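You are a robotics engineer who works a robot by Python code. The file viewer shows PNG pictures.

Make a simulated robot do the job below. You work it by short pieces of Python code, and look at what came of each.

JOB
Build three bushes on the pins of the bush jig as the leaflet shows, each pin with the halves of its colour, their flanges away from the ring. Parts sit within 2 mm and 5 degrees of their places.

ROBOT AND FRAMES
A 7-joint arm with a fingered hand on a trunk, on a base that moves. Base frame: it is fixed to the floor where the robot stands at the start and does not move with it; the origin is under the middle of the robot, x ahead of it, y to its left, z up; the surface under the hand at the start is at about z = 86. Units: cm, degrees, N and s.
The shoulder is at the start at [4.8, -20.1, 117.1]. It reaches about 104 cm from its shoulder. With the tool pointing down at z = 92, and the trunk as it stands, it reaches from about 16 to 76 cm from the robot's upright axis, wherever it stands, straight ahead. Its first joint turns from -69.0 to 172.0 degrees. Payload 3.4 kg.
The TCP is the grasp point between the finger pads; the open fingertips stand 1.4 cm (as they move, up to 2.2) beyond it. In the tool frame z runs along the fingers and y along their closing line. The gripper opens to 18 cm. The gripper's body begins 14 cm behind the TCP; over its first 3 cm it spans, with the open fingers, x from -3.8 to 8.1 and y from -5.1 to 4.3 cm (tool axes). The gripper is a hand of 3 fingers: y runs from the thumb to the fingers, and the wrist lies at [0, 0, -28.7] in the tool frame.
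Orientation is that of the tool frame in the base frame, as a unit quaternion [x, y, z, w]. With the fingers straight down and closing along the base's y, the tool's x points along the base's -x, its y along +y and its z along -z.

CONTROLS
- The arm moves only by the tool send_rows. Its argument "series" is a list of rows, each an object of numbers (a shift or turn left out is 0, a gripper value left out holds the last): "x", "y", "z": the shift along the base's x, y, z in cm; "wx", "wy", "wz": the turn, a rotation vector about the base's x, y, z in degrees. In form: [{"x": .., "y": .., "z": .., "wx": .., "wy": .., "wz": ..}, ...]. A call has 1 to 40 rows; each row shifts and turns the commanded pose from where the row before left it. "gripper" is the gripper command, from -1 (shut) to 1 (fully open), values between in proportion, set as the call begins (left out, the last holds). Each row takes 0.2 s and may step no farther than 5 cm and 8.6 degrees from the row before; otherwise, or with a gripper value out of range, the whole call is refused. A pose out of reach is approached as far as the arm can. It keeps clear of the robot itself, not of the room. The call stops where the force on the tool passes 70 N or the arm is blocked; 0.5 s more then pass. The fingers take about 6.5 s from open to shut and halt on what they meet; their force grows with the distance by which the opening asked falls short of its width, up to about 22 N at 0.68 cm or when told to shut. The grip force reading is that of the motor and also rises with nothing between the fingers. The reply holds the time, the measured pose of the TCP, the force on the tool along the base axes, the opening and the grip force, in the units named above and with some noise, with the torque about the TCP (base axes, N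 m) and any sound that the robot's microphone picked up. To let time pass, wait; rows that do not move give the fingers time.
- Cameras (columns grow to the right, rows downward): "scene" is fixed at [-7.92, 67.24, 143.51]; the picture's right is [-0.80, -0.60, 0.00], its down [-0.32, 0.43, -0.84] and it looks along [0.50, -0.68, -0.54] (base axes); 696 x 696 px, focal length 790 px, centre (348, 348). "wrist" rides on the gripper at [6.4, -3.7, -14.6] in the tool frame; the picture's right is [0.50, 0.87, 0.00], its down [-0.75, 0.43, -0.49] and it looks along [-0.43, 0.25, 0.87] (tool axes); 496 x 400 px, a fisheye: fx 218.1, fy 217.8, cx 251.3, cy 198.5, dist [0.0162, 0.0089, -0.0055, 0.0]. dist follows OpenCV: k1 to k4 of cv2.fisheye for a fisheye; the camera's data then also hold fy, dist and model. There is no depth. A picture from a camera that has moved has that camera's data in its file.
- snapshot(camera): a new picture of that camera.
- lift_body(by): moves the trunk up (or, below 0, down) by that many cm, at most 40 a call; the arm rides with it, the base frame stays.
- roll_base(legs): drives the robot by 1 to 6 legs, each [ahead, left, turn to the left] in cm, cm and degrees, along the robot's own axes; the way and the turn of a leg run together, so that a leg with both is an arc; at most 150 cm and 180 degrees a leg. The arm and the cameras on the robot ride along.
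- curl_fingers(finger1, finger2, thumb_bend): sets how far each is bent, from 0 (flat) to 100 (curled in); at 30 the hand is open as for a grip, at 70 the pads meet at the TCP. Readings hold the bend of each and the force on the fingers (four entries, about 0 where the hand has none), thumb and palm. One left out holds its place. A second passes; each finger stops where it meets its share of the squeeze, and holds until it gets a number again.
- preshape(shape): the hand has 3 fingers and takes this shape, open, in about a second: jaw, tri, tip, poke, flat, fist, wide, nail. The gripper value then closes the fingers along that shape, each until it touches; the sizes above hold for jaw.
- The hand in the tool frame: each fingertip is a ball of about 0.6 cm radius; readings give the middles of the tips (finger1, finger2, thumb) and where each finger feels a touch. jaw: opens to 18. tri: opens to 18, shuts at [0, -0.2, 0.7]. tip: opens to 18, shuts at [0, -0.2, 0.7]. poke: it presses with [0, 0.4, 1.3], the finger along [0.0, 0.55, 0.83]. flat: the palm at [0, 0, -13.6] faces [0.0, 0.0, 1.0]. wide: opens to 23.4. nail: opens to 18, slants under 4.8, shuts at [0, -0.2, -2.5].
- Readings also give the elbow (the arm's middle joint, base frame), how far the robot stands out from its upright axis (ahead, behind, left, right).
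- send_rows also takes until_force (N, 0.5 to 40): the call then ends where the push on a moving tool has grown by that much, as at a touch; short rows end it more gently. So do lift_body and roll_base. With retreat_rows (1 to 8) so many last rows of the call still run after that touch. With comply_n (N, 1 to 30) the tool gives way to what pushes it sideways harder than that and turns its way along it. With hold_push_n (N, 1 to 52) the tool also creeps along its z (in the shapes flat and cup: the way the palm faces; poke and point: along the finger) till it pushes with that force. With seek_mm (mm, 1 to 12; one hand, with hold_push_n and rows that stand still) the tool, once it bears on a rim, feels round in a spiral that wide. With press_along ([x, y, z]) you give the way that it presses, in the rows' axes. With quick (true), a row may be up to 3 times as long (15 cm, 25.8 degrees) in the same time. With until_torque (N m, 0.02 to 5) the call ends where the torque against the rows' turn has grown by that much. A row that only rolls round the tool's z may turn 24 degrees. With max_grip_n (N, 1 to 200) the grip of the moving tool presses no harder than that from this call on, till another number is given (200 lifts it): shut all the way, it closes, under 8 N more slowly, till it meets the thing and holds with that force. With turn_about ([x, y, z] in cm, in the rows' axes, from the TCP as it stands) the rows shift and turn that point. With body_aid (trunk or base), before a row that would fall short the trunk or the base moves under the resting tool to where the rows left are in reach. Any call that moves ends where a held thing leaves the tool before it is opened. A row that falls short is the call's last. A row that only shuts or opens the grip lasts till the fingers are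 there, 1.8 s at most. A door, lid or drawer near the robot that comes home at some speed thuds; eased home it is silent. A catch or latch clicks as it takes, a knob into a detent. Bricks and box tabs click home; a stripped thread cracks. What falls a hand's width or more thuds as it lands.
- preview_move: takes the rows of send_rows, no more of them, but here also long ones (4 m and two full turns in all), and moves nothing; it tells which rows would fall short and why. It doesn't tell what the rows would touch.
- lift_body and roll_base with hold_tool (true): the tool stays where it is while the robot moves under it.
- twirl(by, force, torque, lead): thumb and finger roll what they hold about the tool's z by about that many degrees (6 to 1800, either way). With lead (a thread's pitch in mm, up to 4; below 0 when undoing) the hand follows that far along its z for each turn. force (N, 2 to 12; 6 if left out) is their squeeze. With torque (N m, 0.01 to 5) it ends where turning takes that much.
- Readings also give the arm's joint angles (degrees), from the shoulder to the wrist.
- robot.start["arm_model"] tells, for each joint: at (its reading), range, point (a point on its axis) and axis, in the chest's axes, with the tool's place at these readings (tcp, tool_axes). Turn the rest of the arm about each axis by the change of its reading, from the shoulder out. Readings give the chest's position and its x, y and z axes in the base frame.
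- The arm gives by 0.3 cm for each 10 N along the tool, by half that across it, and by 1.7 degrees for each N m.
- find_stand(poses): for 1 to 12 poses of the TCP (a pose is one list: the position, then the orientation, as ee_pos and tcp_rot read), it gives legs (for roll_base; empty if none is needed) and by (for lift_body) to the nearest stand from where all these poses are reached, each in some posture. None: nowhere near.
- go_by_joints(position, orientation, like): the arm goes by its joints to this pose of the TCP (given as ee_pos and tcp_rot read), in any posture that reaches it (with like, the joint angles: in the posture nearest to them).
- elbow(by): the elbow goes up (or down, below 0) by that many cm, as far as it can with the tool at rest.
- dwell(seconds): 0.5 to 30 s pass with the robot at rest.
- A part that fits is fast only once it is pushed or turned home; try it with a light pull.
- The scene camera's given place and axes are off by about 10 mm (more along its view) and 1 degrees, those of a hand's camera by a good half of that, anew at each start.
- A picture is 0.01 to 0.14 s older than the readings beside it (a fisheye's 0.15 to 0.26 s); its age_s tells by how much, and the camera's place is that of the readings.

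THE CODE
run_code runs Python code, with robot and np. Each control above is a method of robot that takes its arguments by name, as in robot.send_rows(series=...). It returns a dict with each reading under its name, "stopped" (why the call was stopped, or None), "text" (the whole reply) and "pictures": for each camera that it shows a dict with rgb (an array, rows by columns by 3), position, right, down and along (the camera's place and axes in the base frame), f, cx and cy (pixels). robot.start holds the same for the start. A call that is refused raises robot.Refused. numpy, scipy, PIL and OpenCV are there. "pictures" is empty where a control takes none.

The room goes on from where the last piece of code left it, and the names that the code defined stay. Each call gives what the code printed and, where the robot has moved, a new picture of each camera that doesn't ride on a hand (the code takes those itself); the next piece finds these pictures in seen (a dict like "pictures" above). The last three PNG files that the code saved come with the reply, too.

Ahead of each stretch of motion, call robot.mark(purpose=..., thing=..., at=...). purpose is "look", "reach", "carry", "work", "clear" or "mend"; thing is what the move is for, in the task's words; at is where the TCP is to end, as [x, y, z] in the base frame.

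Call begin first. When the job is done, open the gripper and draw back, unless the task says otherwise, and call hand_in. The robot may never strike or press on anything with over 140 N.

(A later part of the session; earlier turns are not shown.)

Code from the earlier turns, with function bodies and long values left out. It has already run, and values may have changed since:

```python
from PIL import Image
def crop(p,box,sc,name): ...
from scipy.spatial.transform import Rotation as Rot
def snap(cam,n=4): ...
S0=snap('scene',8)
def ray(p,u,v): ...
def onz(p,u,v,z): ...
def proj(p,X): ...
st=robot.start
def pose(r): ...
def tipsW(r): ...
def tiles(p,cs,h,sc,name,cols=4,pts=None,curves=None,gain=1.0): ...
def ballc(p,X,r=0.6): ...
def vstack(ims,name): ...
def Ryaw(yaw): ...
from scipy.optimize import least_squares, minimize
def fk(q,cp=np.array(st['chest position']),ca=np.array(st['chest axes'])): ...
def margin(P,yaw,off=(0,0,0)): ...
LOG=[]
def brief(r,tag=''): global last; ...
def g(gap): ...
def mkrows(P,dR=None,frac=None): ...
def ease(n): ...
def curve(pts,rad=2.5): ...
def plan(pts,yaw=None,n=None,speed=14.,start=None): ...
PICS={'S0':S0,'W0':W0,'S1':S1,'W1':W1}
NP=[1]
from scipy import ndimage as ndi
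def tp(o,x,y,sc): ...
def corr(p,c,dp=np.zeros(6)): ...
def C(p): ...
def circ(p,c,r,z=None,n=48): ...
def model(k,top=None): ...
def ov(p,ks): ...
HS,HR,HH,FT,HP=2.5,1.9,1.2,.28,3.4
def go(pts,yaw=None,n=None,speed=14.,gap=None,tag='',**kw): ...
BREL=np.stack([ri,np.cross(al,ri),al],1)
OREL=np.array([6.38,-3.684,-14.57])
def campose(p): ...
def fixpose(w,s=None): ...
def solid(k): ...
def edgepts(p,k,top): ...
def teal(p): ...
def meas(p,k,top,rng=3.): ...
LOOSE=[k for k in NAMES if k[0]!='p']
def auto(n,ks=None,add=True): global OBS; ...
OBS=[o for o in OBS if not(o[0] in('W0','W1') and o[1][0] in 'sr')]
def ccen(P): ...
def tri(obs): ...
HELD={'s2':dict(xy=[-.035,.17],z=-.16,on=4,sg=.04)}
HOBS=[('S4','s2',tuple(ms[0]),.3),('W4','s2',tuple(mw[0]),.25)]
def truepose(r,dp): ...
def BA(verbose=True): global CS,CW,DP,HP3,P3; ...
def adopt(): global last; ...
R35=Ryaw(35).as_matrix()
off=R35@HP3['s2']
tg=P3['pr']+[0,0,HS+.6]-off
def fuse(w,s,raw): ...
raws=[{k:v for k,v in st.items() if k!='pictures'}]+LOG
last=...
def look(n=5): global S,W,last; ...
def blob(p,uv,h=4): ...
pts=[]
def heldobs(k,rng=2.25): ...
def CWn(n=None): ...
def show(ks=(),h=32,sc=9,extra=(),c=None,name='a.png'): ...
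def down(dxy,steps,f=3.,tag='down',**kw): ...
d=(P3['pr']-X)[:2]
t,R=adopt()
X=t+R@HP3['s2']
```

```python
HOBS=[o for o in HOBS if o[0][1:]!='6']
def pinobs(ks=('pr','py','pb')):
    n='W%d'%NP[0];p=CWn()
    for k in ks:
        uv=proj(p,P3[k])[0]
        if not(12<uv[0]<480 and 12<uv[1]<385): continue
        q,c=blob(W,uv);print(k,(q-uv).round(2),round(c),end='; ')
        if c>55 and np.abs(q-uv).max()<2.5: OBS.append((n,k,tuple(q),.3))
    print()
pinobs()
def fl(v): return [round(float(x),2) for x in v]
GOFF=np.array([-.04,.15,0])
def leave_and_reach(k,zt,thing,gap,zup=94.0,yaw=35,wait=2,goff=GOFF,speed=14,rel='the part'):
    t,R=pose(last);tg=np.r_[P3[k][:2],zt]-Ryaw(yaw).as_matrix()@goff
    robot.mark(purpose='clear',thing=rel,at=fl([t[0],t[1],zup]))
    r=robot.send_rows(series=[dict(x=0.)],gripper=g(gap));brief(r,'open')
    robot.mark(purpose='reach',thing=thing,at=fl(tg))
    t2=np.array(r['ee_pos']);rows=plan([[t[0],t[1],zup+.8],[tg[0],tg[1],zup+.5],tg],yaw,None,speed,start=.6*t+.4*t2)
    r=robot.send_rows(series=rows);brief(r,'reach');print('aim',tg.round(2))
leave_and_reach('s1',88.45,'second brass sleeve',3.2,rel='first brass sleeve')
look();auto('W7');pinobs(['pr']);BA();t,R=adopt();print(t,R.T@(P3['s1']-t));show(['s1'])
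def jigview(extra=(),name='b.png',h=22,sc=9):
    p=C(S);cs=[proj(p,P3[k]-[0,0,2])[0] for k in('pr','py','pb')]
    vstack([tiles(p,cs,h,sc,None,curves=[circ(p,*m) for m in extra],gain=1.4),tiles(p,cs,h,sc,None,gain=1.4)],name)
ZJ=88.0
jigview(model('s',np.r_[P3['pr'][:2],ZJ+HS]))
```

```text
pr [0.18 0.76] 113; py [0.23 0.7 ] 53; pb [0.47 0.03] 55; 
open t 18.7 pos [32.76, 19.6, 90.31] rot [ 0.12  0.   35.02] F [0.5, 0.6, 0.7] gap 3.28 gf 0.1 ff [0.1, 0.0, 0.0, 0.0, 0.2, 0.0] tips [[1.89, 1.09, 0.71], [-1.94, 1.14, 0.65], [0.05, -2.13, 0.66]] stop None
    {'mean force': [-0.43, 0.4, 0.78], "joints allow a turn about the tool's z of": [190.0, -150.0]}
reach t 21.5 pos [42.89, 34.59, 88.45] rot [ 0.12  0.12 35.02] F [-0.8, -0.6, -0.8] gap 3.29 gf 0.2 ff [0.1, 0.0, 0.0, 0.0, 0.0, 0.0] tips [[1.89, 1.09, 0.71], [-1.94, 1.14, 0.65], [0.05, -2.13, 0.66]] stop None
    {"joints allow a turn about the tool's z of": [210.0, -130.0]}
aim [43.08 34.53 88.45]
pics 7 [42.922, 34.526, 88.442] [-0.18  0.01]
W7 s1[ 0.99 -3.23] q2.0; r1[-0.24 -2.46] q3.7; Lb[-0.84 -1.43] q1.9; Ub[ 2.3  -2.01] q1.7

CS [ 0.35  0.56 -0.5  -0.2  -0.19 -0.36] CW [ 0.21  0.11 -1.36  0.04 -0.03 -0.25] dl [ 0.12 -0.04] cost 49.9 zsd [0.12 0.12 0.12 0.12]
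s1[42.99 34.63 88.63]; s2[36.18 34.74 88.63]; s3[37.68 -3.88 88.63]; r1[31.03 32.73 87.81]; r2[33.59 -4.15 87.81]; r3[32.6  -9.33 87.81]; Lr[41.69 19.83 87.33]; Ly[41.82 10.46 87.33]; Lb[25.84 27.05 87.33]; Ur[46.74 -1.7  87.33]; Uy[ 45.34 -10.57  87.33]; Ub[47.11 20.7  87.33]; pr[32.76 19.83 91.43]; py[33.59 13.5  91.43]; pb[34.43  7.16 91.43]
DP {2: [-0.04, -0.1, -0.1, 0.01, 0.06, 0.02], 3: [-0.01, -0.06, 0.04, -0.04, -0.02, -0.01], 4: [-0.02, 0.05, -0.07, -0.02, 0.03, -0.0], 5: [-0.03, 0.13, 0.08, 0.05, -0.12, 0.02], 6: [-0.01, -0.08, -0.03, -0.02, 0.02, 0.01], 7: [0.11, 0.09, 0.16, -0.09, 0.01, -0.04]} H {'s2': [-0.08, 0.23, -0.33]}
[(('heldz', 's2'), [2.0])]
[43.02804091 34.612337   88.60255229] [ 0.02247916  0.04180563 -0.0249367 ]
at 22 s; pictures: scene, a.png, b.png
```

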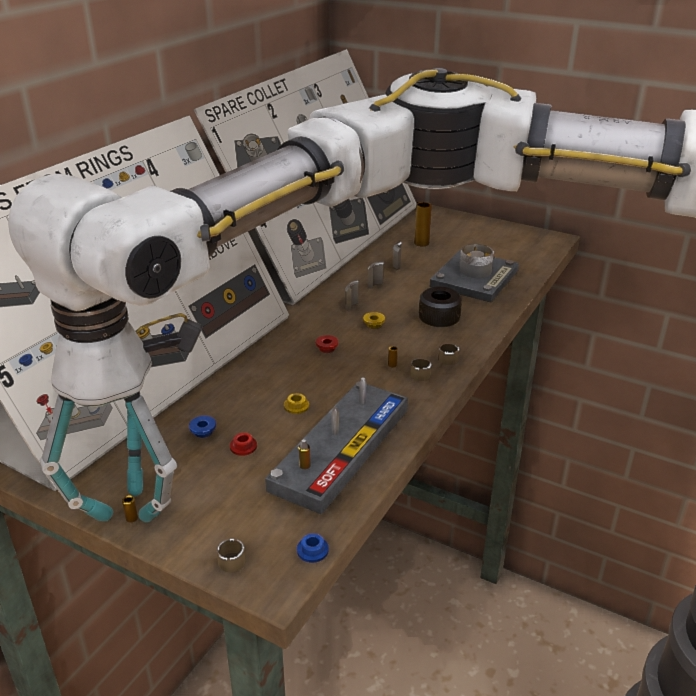

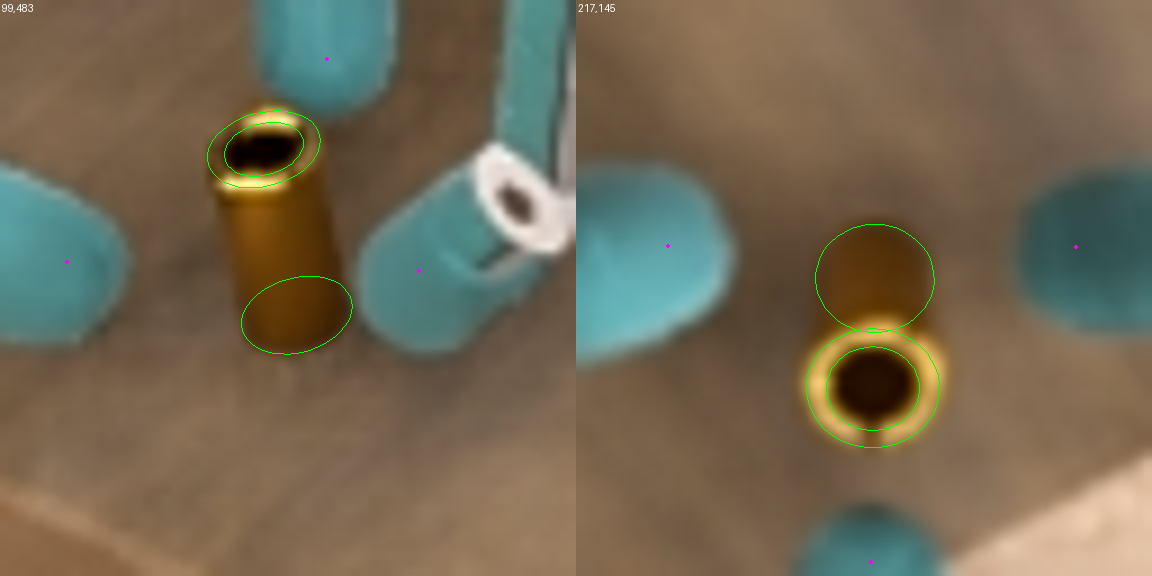

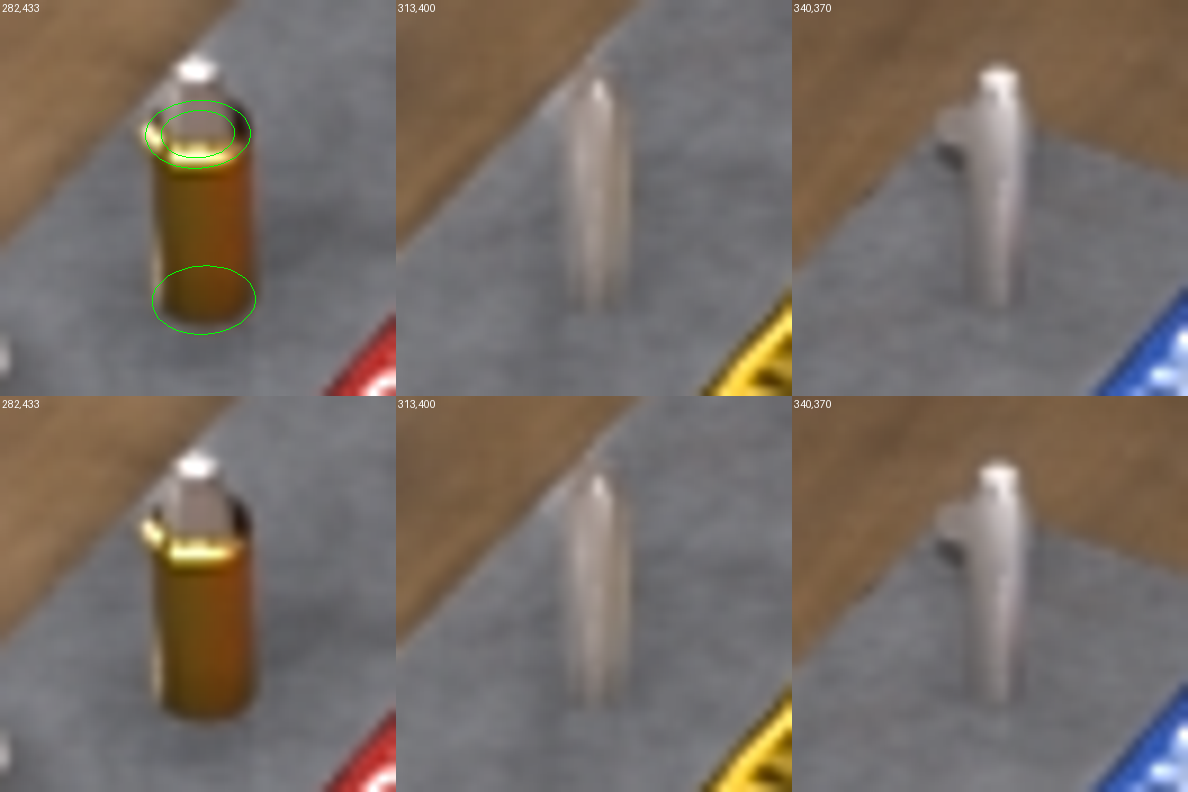

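```python
def grip(k,f=10,shift=None,nrows=4):
    rows=[dict(x=0.) for _ in range(nrows)]
    if shift is not None: rows[0]=dict(x=float(shift[0]),y=float(shift[1]),z=float(shift[2]))
    t0,R0=pose(last);z0=(R0.T@(P3[k]-t0-(0 if shift is None else np.array(shift))))[2]
    r=robot.send_rows(series=rows,gripper=-1,max_grip_n=f);brief(r,'grip')
    LOOSE.remove(k);look();c,rad=ccen(last['fingertips']);print('centre',c.round(2),round(rad,2))
    HELD[k]=dict(xy=c.tolist(),z=z0,on=NP[0],sg=.06);HP3[k]=np.r_[c,z0]
    auto('W%d'%NP[0]);heldobs(k,3);BA(False);t,R=adopt();print('H',HP3[k].round(2),'hand',t.round(2))
    show([],extra=model(k,t+R@HP3[k]),name='b.png');return r
def carry(k,pin,H,thing,zend,clear=.6,yaw=None,speed=12):
    t,R=pose(last);Rt=R if yaw is None else Ryaw(yaw).as_matrix()
    off=Rt@HP3[k];tg=P3[pin]+[0,0,H+clear]-off;zt=tg[2]+1.2
    robot.mark(purpose='carry',thing=thing,at=fl([tg[0],tg[1],zend-off[2]]))
    u=(t-tg)[:2];u/=np.linalg.norm(u)
    go([[t[0],t[1],zt+.5],[tg[0]+1.2*u[0],tg[1]+1.2*u[1],zt],tg],yaw=yaw,speed=speed,tag='carry')
    return check(k,pin)
def check(k,pin):
    look();auto('W%d'%NP[0]);pinobs([p for p in('pr','py','pb') if p!=pin]);heldobs(k);BA();t,R=adopt()
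    X=t+R@HP3[k];print('top',X.round(2),'pin',P3[pin].round(2),'d',(P3[pin]-X).round(2));show([pin],extra=model(k,X));return X
r=grip('s1')
if min(np.array(r['finger forces'])[[0,1,4]])>4 and r['finger_gap']>.6:
    X=carry('s1','py',HS,'second brass sleeve, onto the yellow pin',90.55)
```

```text
grip t 23.6 pos [42.9, 34.59, 88.45] rot [ 0.12  0.   35.02] F [0.0, 0.0, 1.1] gap 0.36 gf 0.0 ff [0.0, 0.0, 0.0, 0.0, 0.0, 0.0] tips [[0.78, 0.43, 0.67], [-0.84, 0.44, 0.67], [0.04, -0.39, 0.66]] stop stopped in row 3: the held thing left the tool; the commanded pose is now the measured one
    {'mean force': [-0.22, -0.1, -0.12], "joints allow a turn about the tool's z of": [210.0, -130.0], 'stopped in row 3': 'the held thing left the tool; the commanded pose is now the measured one'}
pics 8 [42.938, 34.527, 88.441] [-0.13  0.05]
centre [-0.03  0.42] 0.81
W8 r1[ 0.49 -0.71] q3.9; Lb[ 0.12 -0.67] q1.9; Ub[ 0.11 -0.45] q1.7
held S [-0.64  4.09] 0.8 0.31
H [ 0.05  0.86 -0.04] hand [42.95 34.56 88.44]
at 24 s; pictures: scene, b.png
```

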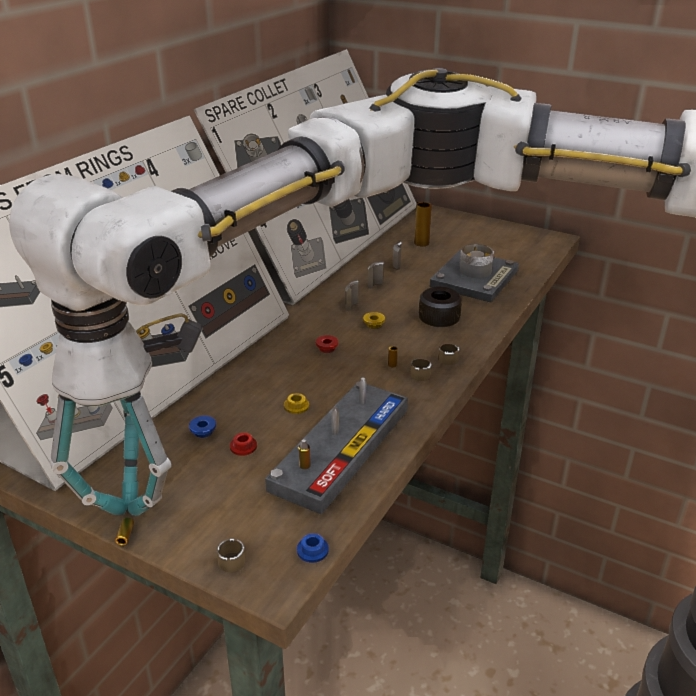

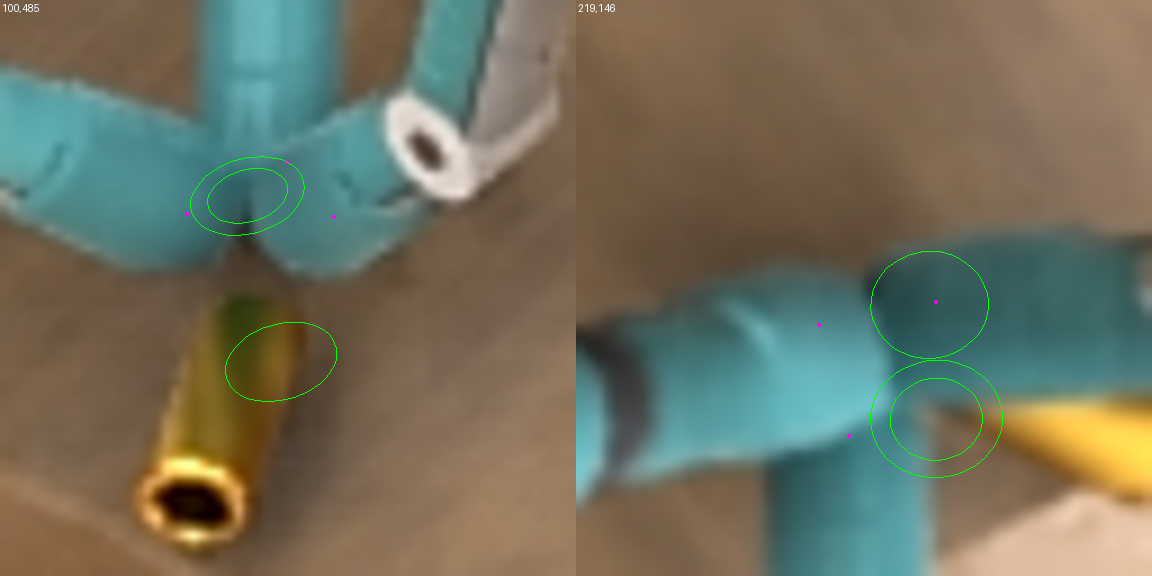

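```python
HELD.pop('s1');HOBS=[o for o in HOBS if o[1]!='s1'];BA(False)
Sx=snap('scene',6);Wx=snap('wrist',6)
print(np.abs(Sx['rgb']-S['rgb'])[505:555,105:145].max())
tiles(Sx,[(125,525)],45,12,'a.png',gain=1.4);tiles(Wx,[(270,190)],45,12,'w.png',gain=1.3)
ZT=86.15;p=C(S)
print([onz(p,*uv,ZT).round(2) for uv in[(0,497),(100,538),(288,628),(580,237),(55,488),(288,320)]])
print(onz(p,*tp((100,485),191,503,9),ZT+.6))
```

```text
1.7333333333333343
[array([56.04, 40.87, 86.15]), array([43.23, 38.3 , 86.15]), array([21.89, 35.23, 86.15]), array([ 33.98, -55.66,  86.15]), array([52.67, 36.63, 86.15]), array([55.66, -4.24, 86.15])]
[40.85749874 37.61000387 86.75      ]
at 24 s; pictures: a.png, w.png
```

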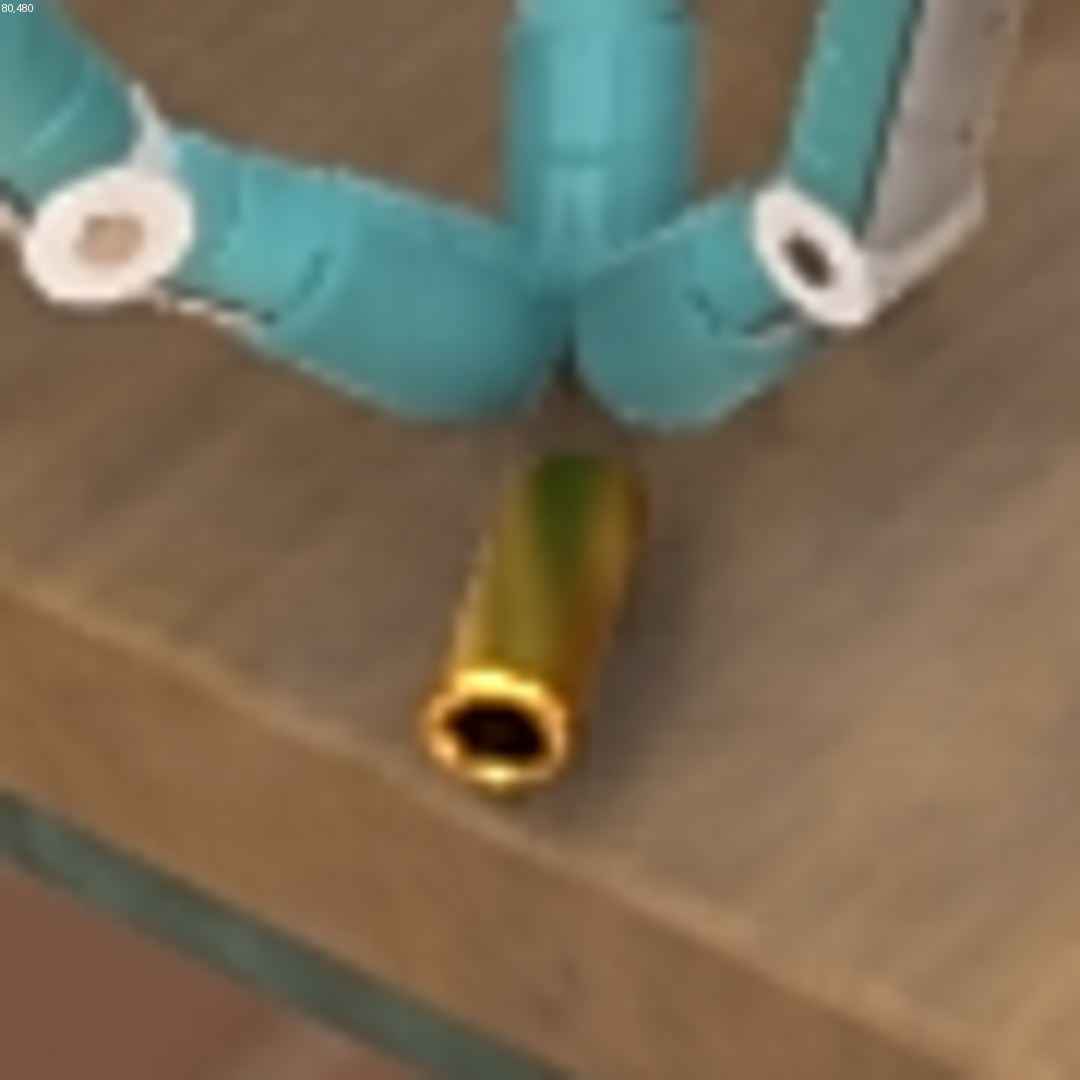

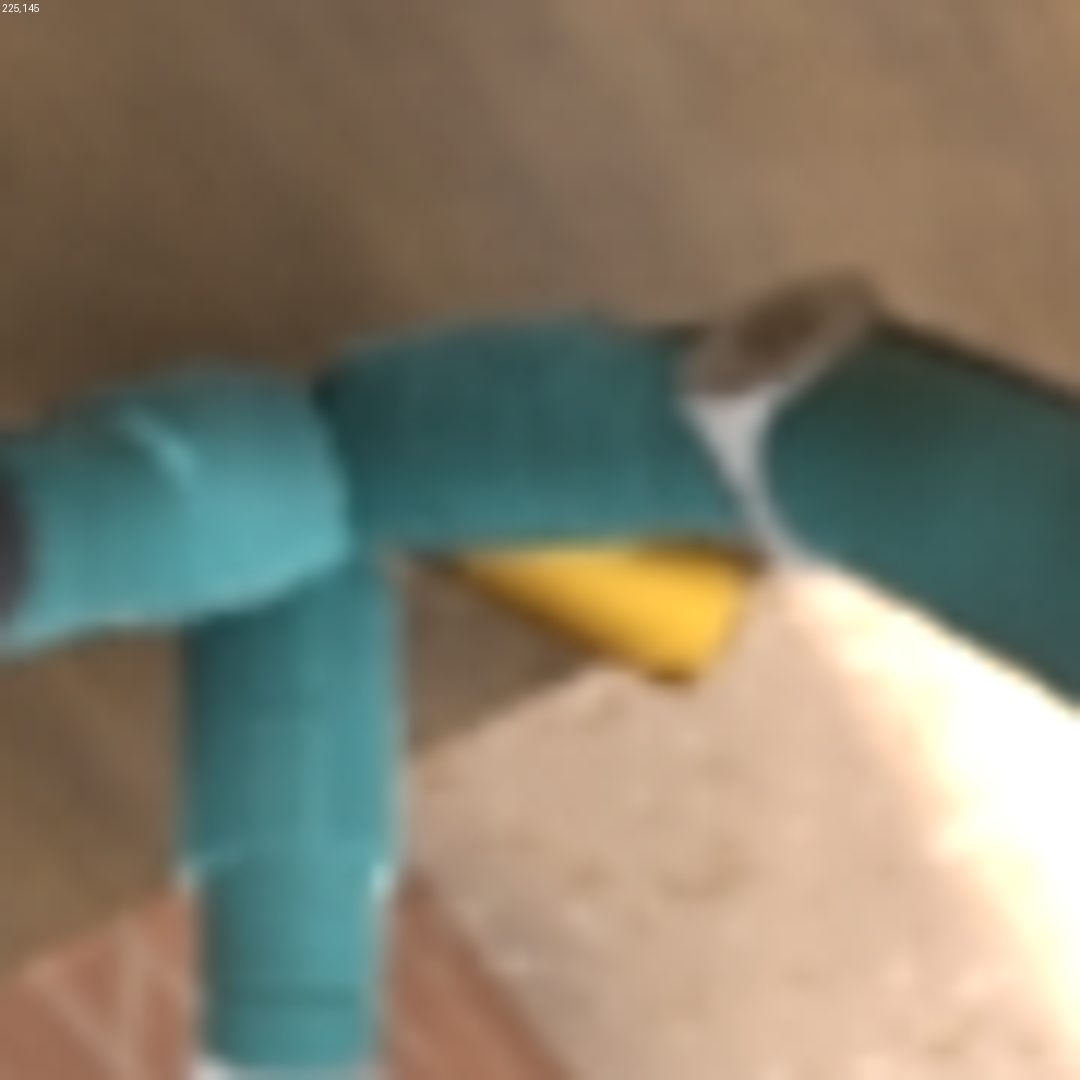

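```python
def cyl(p,c,ax,L=HS,r=.6):
    ax=np.array(ax,float);ax/=np.linalg.norm(ax);a=np.cross(ax,[.3,.1,1.]);a/=np.linalg.norm(a);b=np.cross(ax,a);t=np.linspace(0,2*np.pi,40)
    return [proj(p,np.array(c)+s*ax*L/2+r*(np.outer(np.cos(t),a)+np.outer(np.sin(t),b))) for s in(-1,1)]
p=C(S);A=onz(p,120.75,540.2,ZT+.6);B=onz(p,127.2,522.4,ZT+.6);print(A,B,np.linalg.norm(A-B),np.degrees(np.arctan2(*(A-B)[1::-1])))
ax=(A-B)/np.linalg.norm(A-B);SC=A-ax*HS/2
t,R=adopt()
o1=tiles(S,[(120,505)],60,5,None,curves=cyl(p,SC,ax),gain=1.4);o2=tiles(W,[(270,190)],30,10,None,curves=cyl(CWn(),SC,ax),gain=1.3)
def hstack(ims,name):
    o=Image.new('RGB',(sum(i.width for i in ims),max(i.height for i in ims)));x=0
    for i in ims: o.paste(i,(x,0));x+=i.width
    o.save(name)
hstack([o1,o2],'a.png')
for nm,ang,uvs in(('f2',150,[(88.3,499.3),(61,468)]),('f1',30,[(147,501),(153,470)])):
    er=R@np.array([np.cos(np.radians(ang)),np.sin(np.radians(ang)),0]);n=np.cross(er,R[:,2]);n*=np.sign(n@(p['position']-t))
    for uv in uvs:
      for o in(.45,.6):
        d=ray(p,*uv);X=p['position']+d*((t+o*n-p['position'])@n)/(d@n);print(nm,o,round((X-t)@er,2),round((X-t)@R[:,2],2))
print([(l['finger_gap'],l['bend']) for l in LOG])
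# leaflet plane: its top right corner seen in scene and wrist
X,e=tri([(C(S0),(189,116)),(CWn(0),(53,244.5))]);print('leaflet top',X,e)
def Rlean(yaw,az,th):
    a=np.radians(az);return Rot.from_rotvec(np.radians(th)*np.array([-np.sin(a),np.cos(a),0]))*Ryaw(yaw)
def prev(seq):
    t,R=pose(last);R=Rot.from_matrix(R);rows=[]
    for P,Q in seq:
        d=np.array(P)-t;w=(Q*R.inv()).as_rotvec(degrees=True);t=np.array(P);R=Q
        rows.append(dict(zip(('x','y','z','wx','wy','wz'),map(float,np.r_[d,w]))))
    return robot.preview_move(series=rows)['text']
az=np.degrees(np.arctan2(-ax[1],-ax[0]))%360;print(az,Rlean(az-330,az,42).as_matrix()[:,2])
print(prev([([42,36,90],Rlean(az-330,az,42)),([42,36,87],Rlean(az-330,az,42)),([40,30,92],Rlean(az-330,az,42)),([33.6,13.5,95],Rlean(50,200,48)),([33.6,13.5,91],Rlean(50,200,48))]))
```

```text
[40.87461331 37.59253742 86.75      ] [42.22996062 35.67635463 86.75      ] 2.347066853522596 125.2723917615009
f2 0.45 3.67 -2.12
f2 0.6 3.68 -2.25
f2 0.45 5.33 -6.7
f2 0.6 5.34 -6.82
f1 0.45 3.23 -1.88
f1 0.6 3.41 -2.1
f1 0.45 4.82 -6.51
f1 0.6 4.99 -6.71
[(18.0, [30.0, 30.0, 30.0]), (3.33, [62.0, 63.0, 63.0]), (3.33, [62.0, 63.0, 63.0]), (0.93, [68.0, 68.0, 68.0]), (0.92, [68.0, 68.0, 68.0]), (0.76, [68.0, 68.0, 69.0]), (3.28, [63.0, 63.0, 63.0]), (3.29, [63.0, 63.0, 63.0]), (0.36, [69.0, 69.0, 71.0])]
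leaflet top [ 70.2924414   -2.8502994  112.71253299] [array([-0.37, -0.36]), array([ 0.03, -0.31])]
305.2723917615009 [-0.38639904  0.54628889 -0.74314483]
would fall short: row 4, 5 (row 4: joint 4, 6 at its end (1 is at the shoulder); short by 3.0 cm and 18.0 degrees; another posture of the arm reaches the last pose; with body_aid the robot looks for a place from which the rows are in reach)
fingertips at the last pose, as now bent (base frame): [[33.6, 13.4, 90.0], [34.2, 14.5, 91.0], [34.3, 13.3, 90.8]]
at 24 s; pictures: scene, a.png
```

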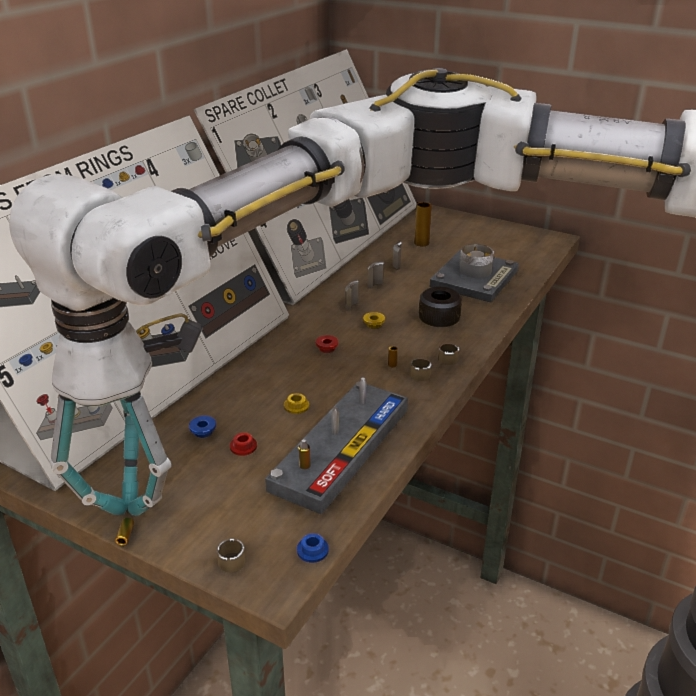

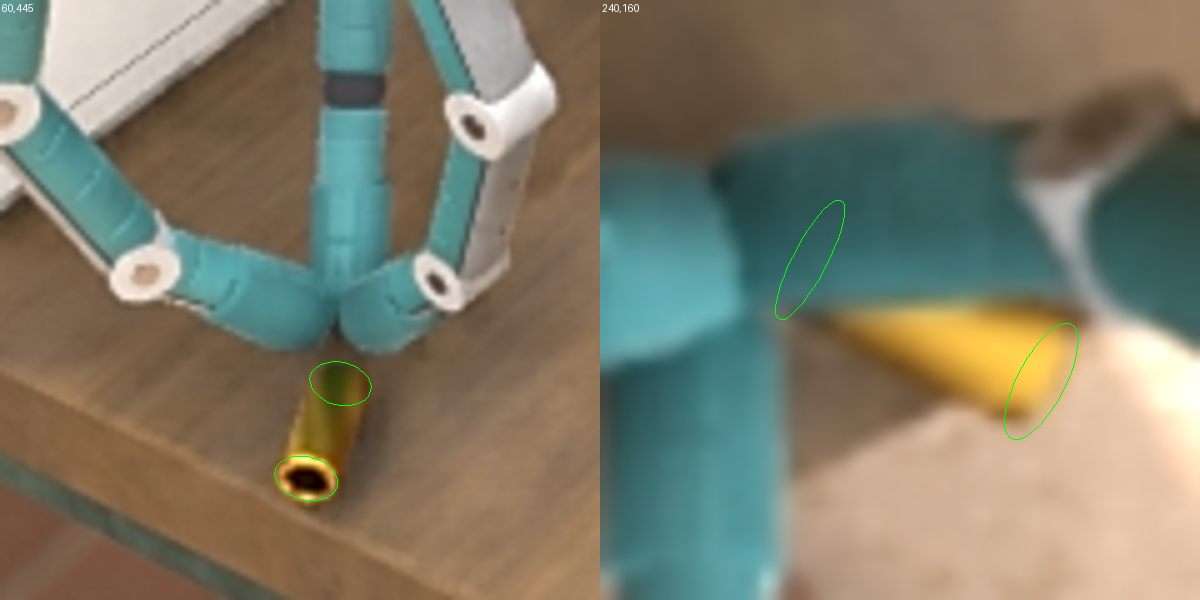

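```python
SC=(A+B)/2-.03*ax;PIN=SC-.4*ax;QP=np.array([-.5,-.29,.68])
RP=Rlean(az-330,az,45);TP=PIN-RP.apply(QP);print(PIN,TP)
def rollz(R,a): return R*Rot.from_euler('z',a,degrees=True)
print(last['joint angles'])
for sg in(1,-1):
    print(sg,prev([(TP+[0,0,2],RP),(TP,RP),([41,28,90],RP),([38,22,94],rollz(RP,sg*90)),([33.6,13.5,95],rollz(RP,sg*180)),([33.6,13.5,90.5],rollz(RP,sg*180)),([33.6,13.5,96],rollz(RP,sg*180)),([37.7,-3.9,94],Ryaw(35))]))
print((rollz(RP,180)*RP.inv()).apply(ax))
def ik(P,Rt,q0):
    cp,ca=np.array(last['chest position']),np.array(last['chest axes'])
    def f(q):
        p,R,_=fk(q,cp,ca);return np.r_[p-P,30*(Rot.from_matrix(R)*Rt.inv()).as_rotvec(),.002*(q-q0)]
    q=least_squares(f,q0).x;return q,fk(q,cp,ca)[2]
q,pts=ik(TP,RP,np.array(last['joint angles']));print(q.round(0),pts.round(1))
a0=np.array([52.67,36.63,86.15]);nL=np.cross(np.array([55.66,-4.24,86.15])-a0,X-a0);nL/=np.linalg.norm(nL);nL*=-np.sign(nL[0]);print('leaflet clearance',((pts-a0)@nL).round(1))
```

```text
[41.80059661 36.28338717 86.75      ] [41.8431777  36.22517316 87.63954931]
[98.6, -14.6, -93.3, 72.6, 94.2, -86.9, -37.8]
1 would fall short: row 8 (row 8: joint 5, 7 at its end (1 is at the shoulder); short by 14.5 cm and 103.0 degrees; another posture of the arm reaches the last pose; with body_aid the robot looks for a place from which the rows are in reach)
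fingertips at the last pose, as now bent (base frame): [[36.8, -4.1, 93.4], [38.1, -3.1, 93.4], [38.0, -4.3, 93.5]]
-1 every row is in reach
fingertips at the last pose, as now bent (base frame): [[36.8, -4.1, 93.4], [38.1, -3.1, 93.4], [38.0, -4.3, 93.5]]
[-3.60558425e-16  6.19334024e-17 -1.00000000e+00]
[ 84.   1. -81.  71. 116. -70.  -2.] [[ -5.2  -5.7 117.2]
 [ -5.2 -13.2 117.2]
 [  6.2 -13.4 115. ]
 [ 32.7 -10.6 110.3]
 [ 39.8  -1.1 110.4]
 [ 53.6  19.6 107.9]
 [ 51.3  22.8 104.1]]
leaflet clearance [68.2 68.7 57.7 32.1 25.4 10.9 10.7]
at 24 s; pictures: scene
```

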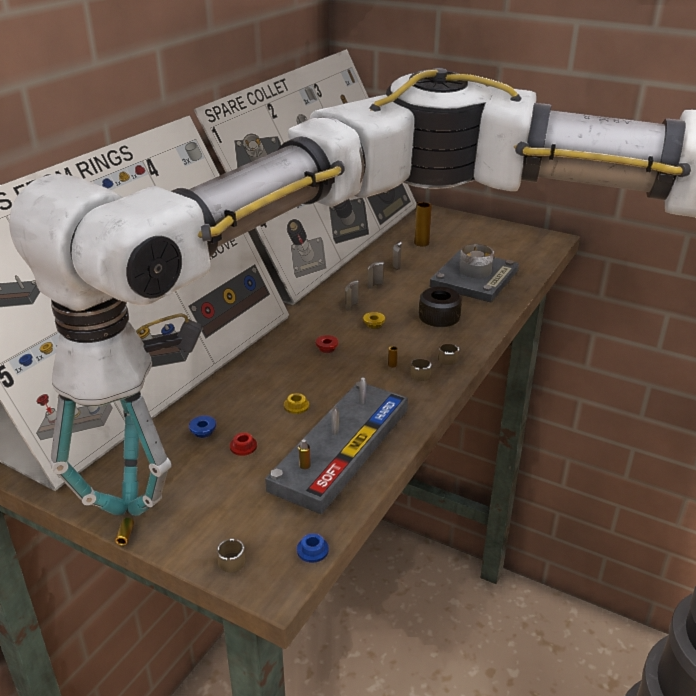

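```python
def plan6(pts,Rfun,n,r0=0.,r1=1.):
    t,R=pose(last);Cv=curve([t]+list(pts));s=np.r_[0,np.cumsum(np.linalg.norm(np.diff(Cv,axis=0),axis=1))]
    f=ease(n);P=np.stack([np.interp(f*s[-1],s,Cv[:,j]) for j in range(3)],1)
    u=np.clip((np.linspace(0,1,n+1)-r0)/(r1-r0),0,1);u=.5-.5*np.cos(np.pi*u)
    if isinstance(Rfun,Rot):
        Ra=Rot.from_matrix(R);w=(Rfun*Ra.inv()).as_rotvec();Rs=[Rot.from_rotvec(w*a)*Ra for a in u]
    else: Rs=[Rfun(a) for a in u]
    rows=[dict(zip(('x','y','z','wx','wy','wz'),map(float,np.r_[P[i+1]-P[i],(Rs[i+1]*Rs[i].inv()).as_rotvec(degrees=True)]))) for i in range(n)]
    return rows,P,Rs
t,R=pose(last)
rows,P,Rs=plan6([[t[0],t[1],90.6],TP+[0,0,2.3]],RP,20,.15,1)
tips=np.array([[1.6,.93,.7],[-1.6,.93,.7],[0,-1.85,.7]])
print([round((P[i]+Rs[i].apply(tips))[:,2].min(),1) for i in range(21)],max(np.linalg.norm([r['wx'],r['wy'],r['wz']]) for r in rows))
robot.mark(purpose='mend',thing='second brass sleeve, which tipped over',at=fl(TP))
r=robot.send_rows(series=rows,gripper=g(2.6),max_grip_n=6);brief(r)
look();auto('W%d'%NP[0]);BA(False);t,R=adopt();print(t,DP[NP[0]].round(2),tipsW(last).round(2))
def showc(c,axis,h=32,sc=9,name='a.png',L=2.4):
    T=tipsW(last)
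    hstack([tiles(p,[proj(p,c)[0]],h,sc,None,pts=proj(p,T),curves=cyl(p,c,axis,L),gain=1.4) for p in(C(S),CWn())],name)
showc(SC,ax,48,6);crop(W,(0,0,496,400),2,'w.png')
```

```text
[np.float64(87.7), np.float64(87.8), np.float64(87.8), np.float64(87.9), np.float64(88.1), np.float64(88.2), np.float64(88.4), np.float64(88.6), np.float64(88.7), np.float64(88.9), np.float64(89.1), np.float64(89.1), np.float64(89.1), np.float64(89.0), np.float64(88.9), np.float64(88.9), np.float64(88.8), np.float64(88.8), np.float64(88.8), np.float64(88.8), np.float64(88.8)] 6.769599568890437
 t 28.3 pos [41.9, 36.19, 90.01] rot [ 30.55  33.39 -23.45] F [-0.6, -0.1, 0.2] gap 2.47 gf 0.1 ff [0.1, 0.1, 0.0, 0.0, 0.1, 0.0] tips [[1.69, 1.01, 0.75], [-1.66, 0.99, 0.72], [0.05, -1.92, 0.81]] stop None
    {"joints allow a turn about the tool's z of": [190.0, -170.0]}
pics 9 [41.947, 36.199, 90.02] [-23.42  33.06]
W9 r1[0.93 1.02] q3.8; Lr[0.67 0.33] q1.5; Lb[1.17 0.9 ] q2.0; Ub[0.05 0.33] q1.7
[41.89320233 36.16217008 90.01922839] [-0.05 -0.04 -0.   -0.01  0.04  0.19] [[40.8  37.74 90.88]
 [43.36 37.01 88.84]
 [40.56 35.12 88.8 ]]
at 28 s; pictures: scene, a.png, w.png
```

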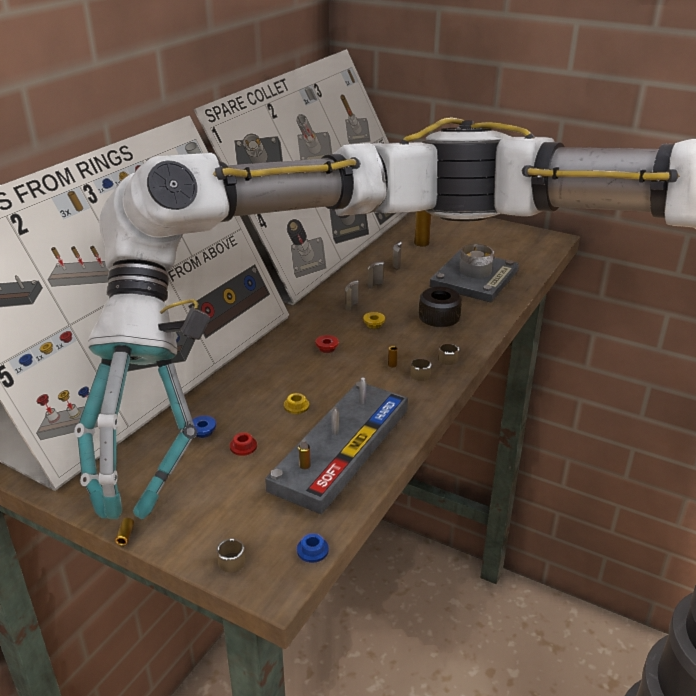

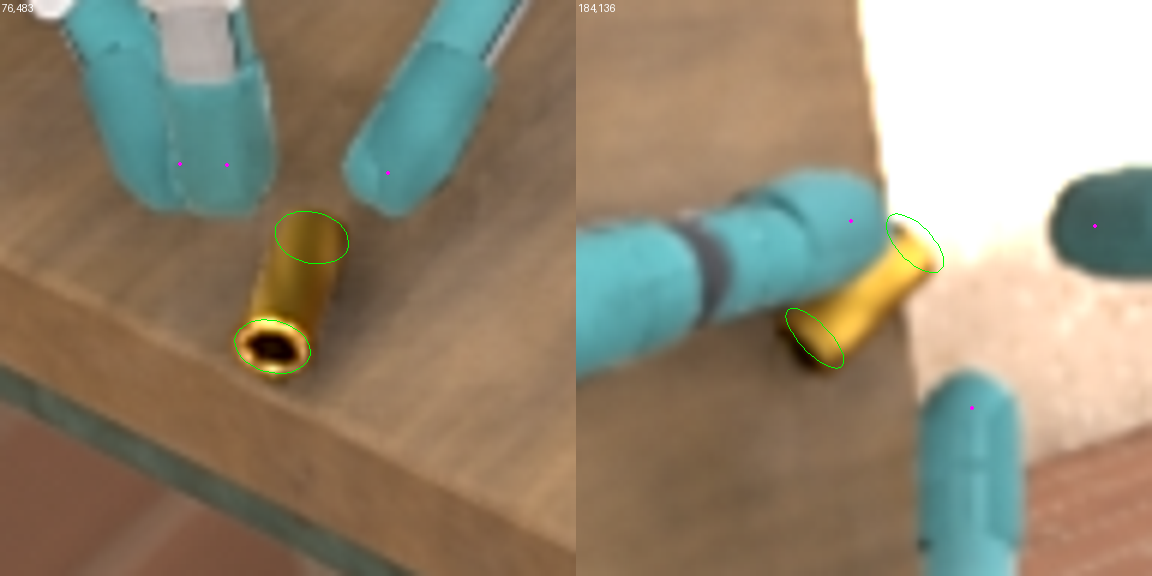

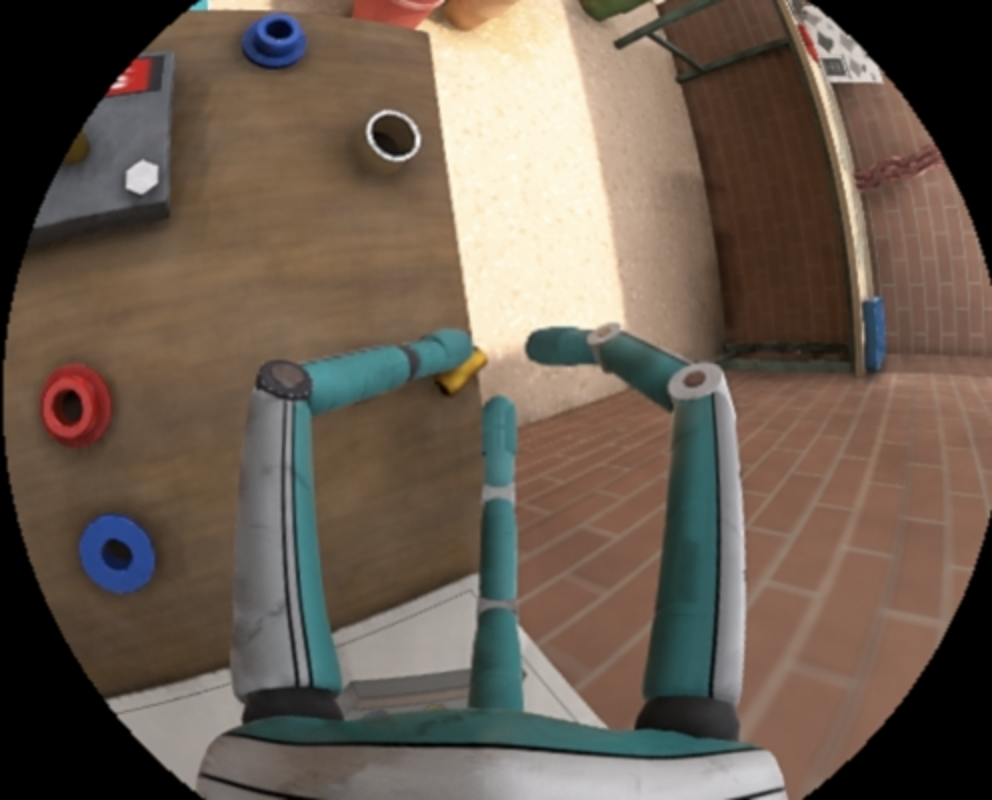

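```python
r=down([0.03,-0.04],[.3,.4,.4,.3,.15,.1,.1,.08,.08,.07,.06,.06,.06,.06,.06,.06],f=2)
look();auto('W%d'%NP[0]);BA(False);t,R=adopt();print(t,DP[NP[0]].round(2),tipsW(last).round(2))
showc(SC,ax,32,9)
```

```text
down t 31.7 pos [41.92, 36.09, 88.02] rot [ 30.69  33.54 -23.35] F [0.6, 1.1, 0.9] gap 2.51 gf 0.0 ff [0.1, 0.1, 0.0, 0.0, 0.5, 0.1] tips [[1.69, 1.01, 0.75], [-1.66, 0.99, 0.72], [0.01, -1.86, 0.69]] stop stopped in row 14: the force on the tool changed by as much as was asked; the commanded pose now lies on the row's line, as far along as the tool got
    {'touch': [None, None, [-0.37, -2.15, 1.42]], "joints allow a turn about the tool's z of": [190.0, -170.0], 'stopped in row 14': "the force on the tool changed by as much as was asked; the commanded pose now lies on the row's line, as far along as the tool got"}
went 2.0 of 2.34
pics 10 [41.931, 36.1, 87.987] [-23.46  33.14]
W10 r1[-0.33  0.7 ] q3.7; Lr[0.05 1.97] q1.5; Ub[-0.16  1.76] q1.7
[41.86871448 36.11178842 87.97069613] [-0.06  0.01 -0.02  0.    0.02 -0.03] [[40.78 37.7  88.84]
 [43.34 36.96 86.8 ]
 [40.64 35.05 86.83]]
at 32 s; pictures: scene, a.png
```

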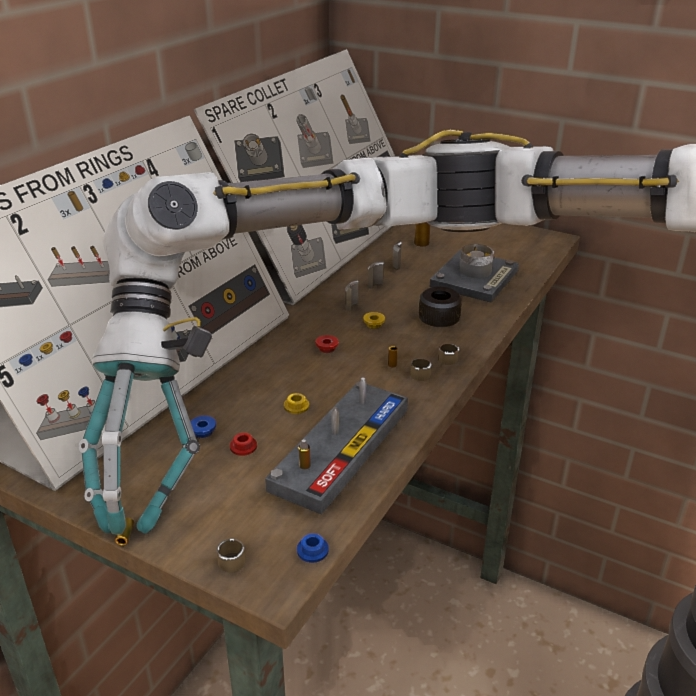

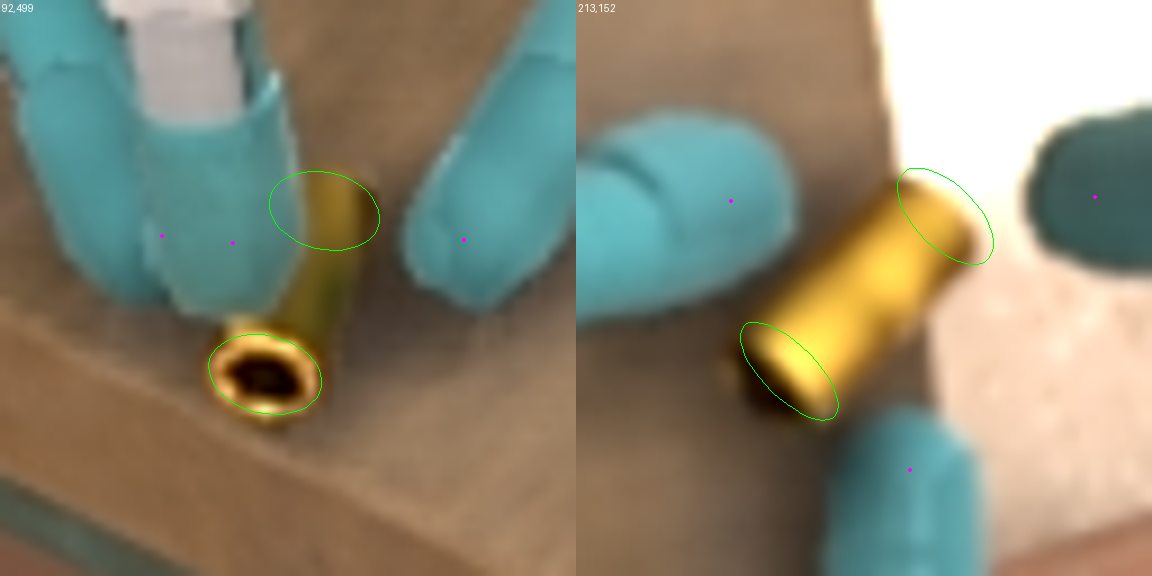

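```python
ZT=86.02;p=C(S);A=onz(p,120.75,540.3,ZT+.6);B=onz(p,127.2,522.4,ZT+.6);SC=(A+B)/2-.03*ax
lat=np.array([ax[1],-ax[0],0]);m=tipsW(last)[1:].mean(0);print(SC,'lat',(m-SC)@lat,'axial',(m-SC)@ax)
def bend(r): return float(70-(r-.65)/.2228)
r=robot.send_rows(series=[dict(z=-.05),dict(z=-.08),dict(z=-.07)],gripper=g(1.7));brief(r)
look();t,R=pose(last);print((tipsW(last)-SC)@np.stack([lat,ax,[0,0,1]],1));showc(SC,ax,32,9,'b.png')
r=robot.curl_fingers(finger2=bend(1.05),thumb_bend=bend(1.05));brief(r)
look();auto('W%d'%NP[0]);BA(False);t,R=adopt();print((tipsW(last)-SC)@np.stack([lat,ax,[0,0,1]],1))
showc(SC,ax,32,9)
```

```text
[41.69230349 36.5576137  86.62      ] lat -0.0764452417217707 axial -0.6235506402094451
 t 33.6 pos [41.97, 36.14, 87.96] rot [ 30.7   33.42 -23.35] F [-0.8, -0.6, 1.4] gap 1.4 gf 0.7 ff [0.1, 0.5, 0.1, 0.0, 1.4, 0.1] tips [[0.84, 0.55, 0.52], [-0.84, 0.61, 0.62], [-0.01, -1.3, 0.62]] stop None
    {'touch': [None, [-0.89, 0.06, 0.84], [-0.37, -0.89, 0.86]], "joints allow a turn about the tool's z of": [190.0, -170.0]}
pics 11 [41.909, 36.134, 87.935] [-23.4   33.14]
[[-0.01293513  0.60519862  1.65755033]
 [ 0.88171828 -0.32957001  0.57968074]
 [-1.18694976 -0.49820981  0.40887924]]
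 t 34.5 pos [41.95, 36.09, 87.93] rot [ 30.67  33.39 -23.33] F [0.4, -0.7, 1.6] gap 0.16 gf 2.7 ff [0.0, 3.2, 0.2, 0.1, 3.0, 0.0] tips [[0.86, 0.51, 0.61], [-1.15, 0.66, 0.78], [-0.01, -0.88, 0.74]] stop None
    {'mean force': [0.23, -0.24, 2.21], 'touch': [None, [-1.02, 0.27, 0.88], [-0.29, -0.6, 0.79]]}
pics 12 [41.996, 36.038, 87.922] [-23.4   33.12]
W12 r1[-0.11  0.49] q3.7; Lr[-0.41  2.  ] q1.5; Ub[-0.18  2.06] q1.7
[[-0.08724027  0.59611831  1.53708151]
 [ 1.05101282 -0.45865834  0.23965093]
 [-0.85311636 -0.33487298  0.41789026]]
at 34 s; pictures: scene, b.png, a.png
```

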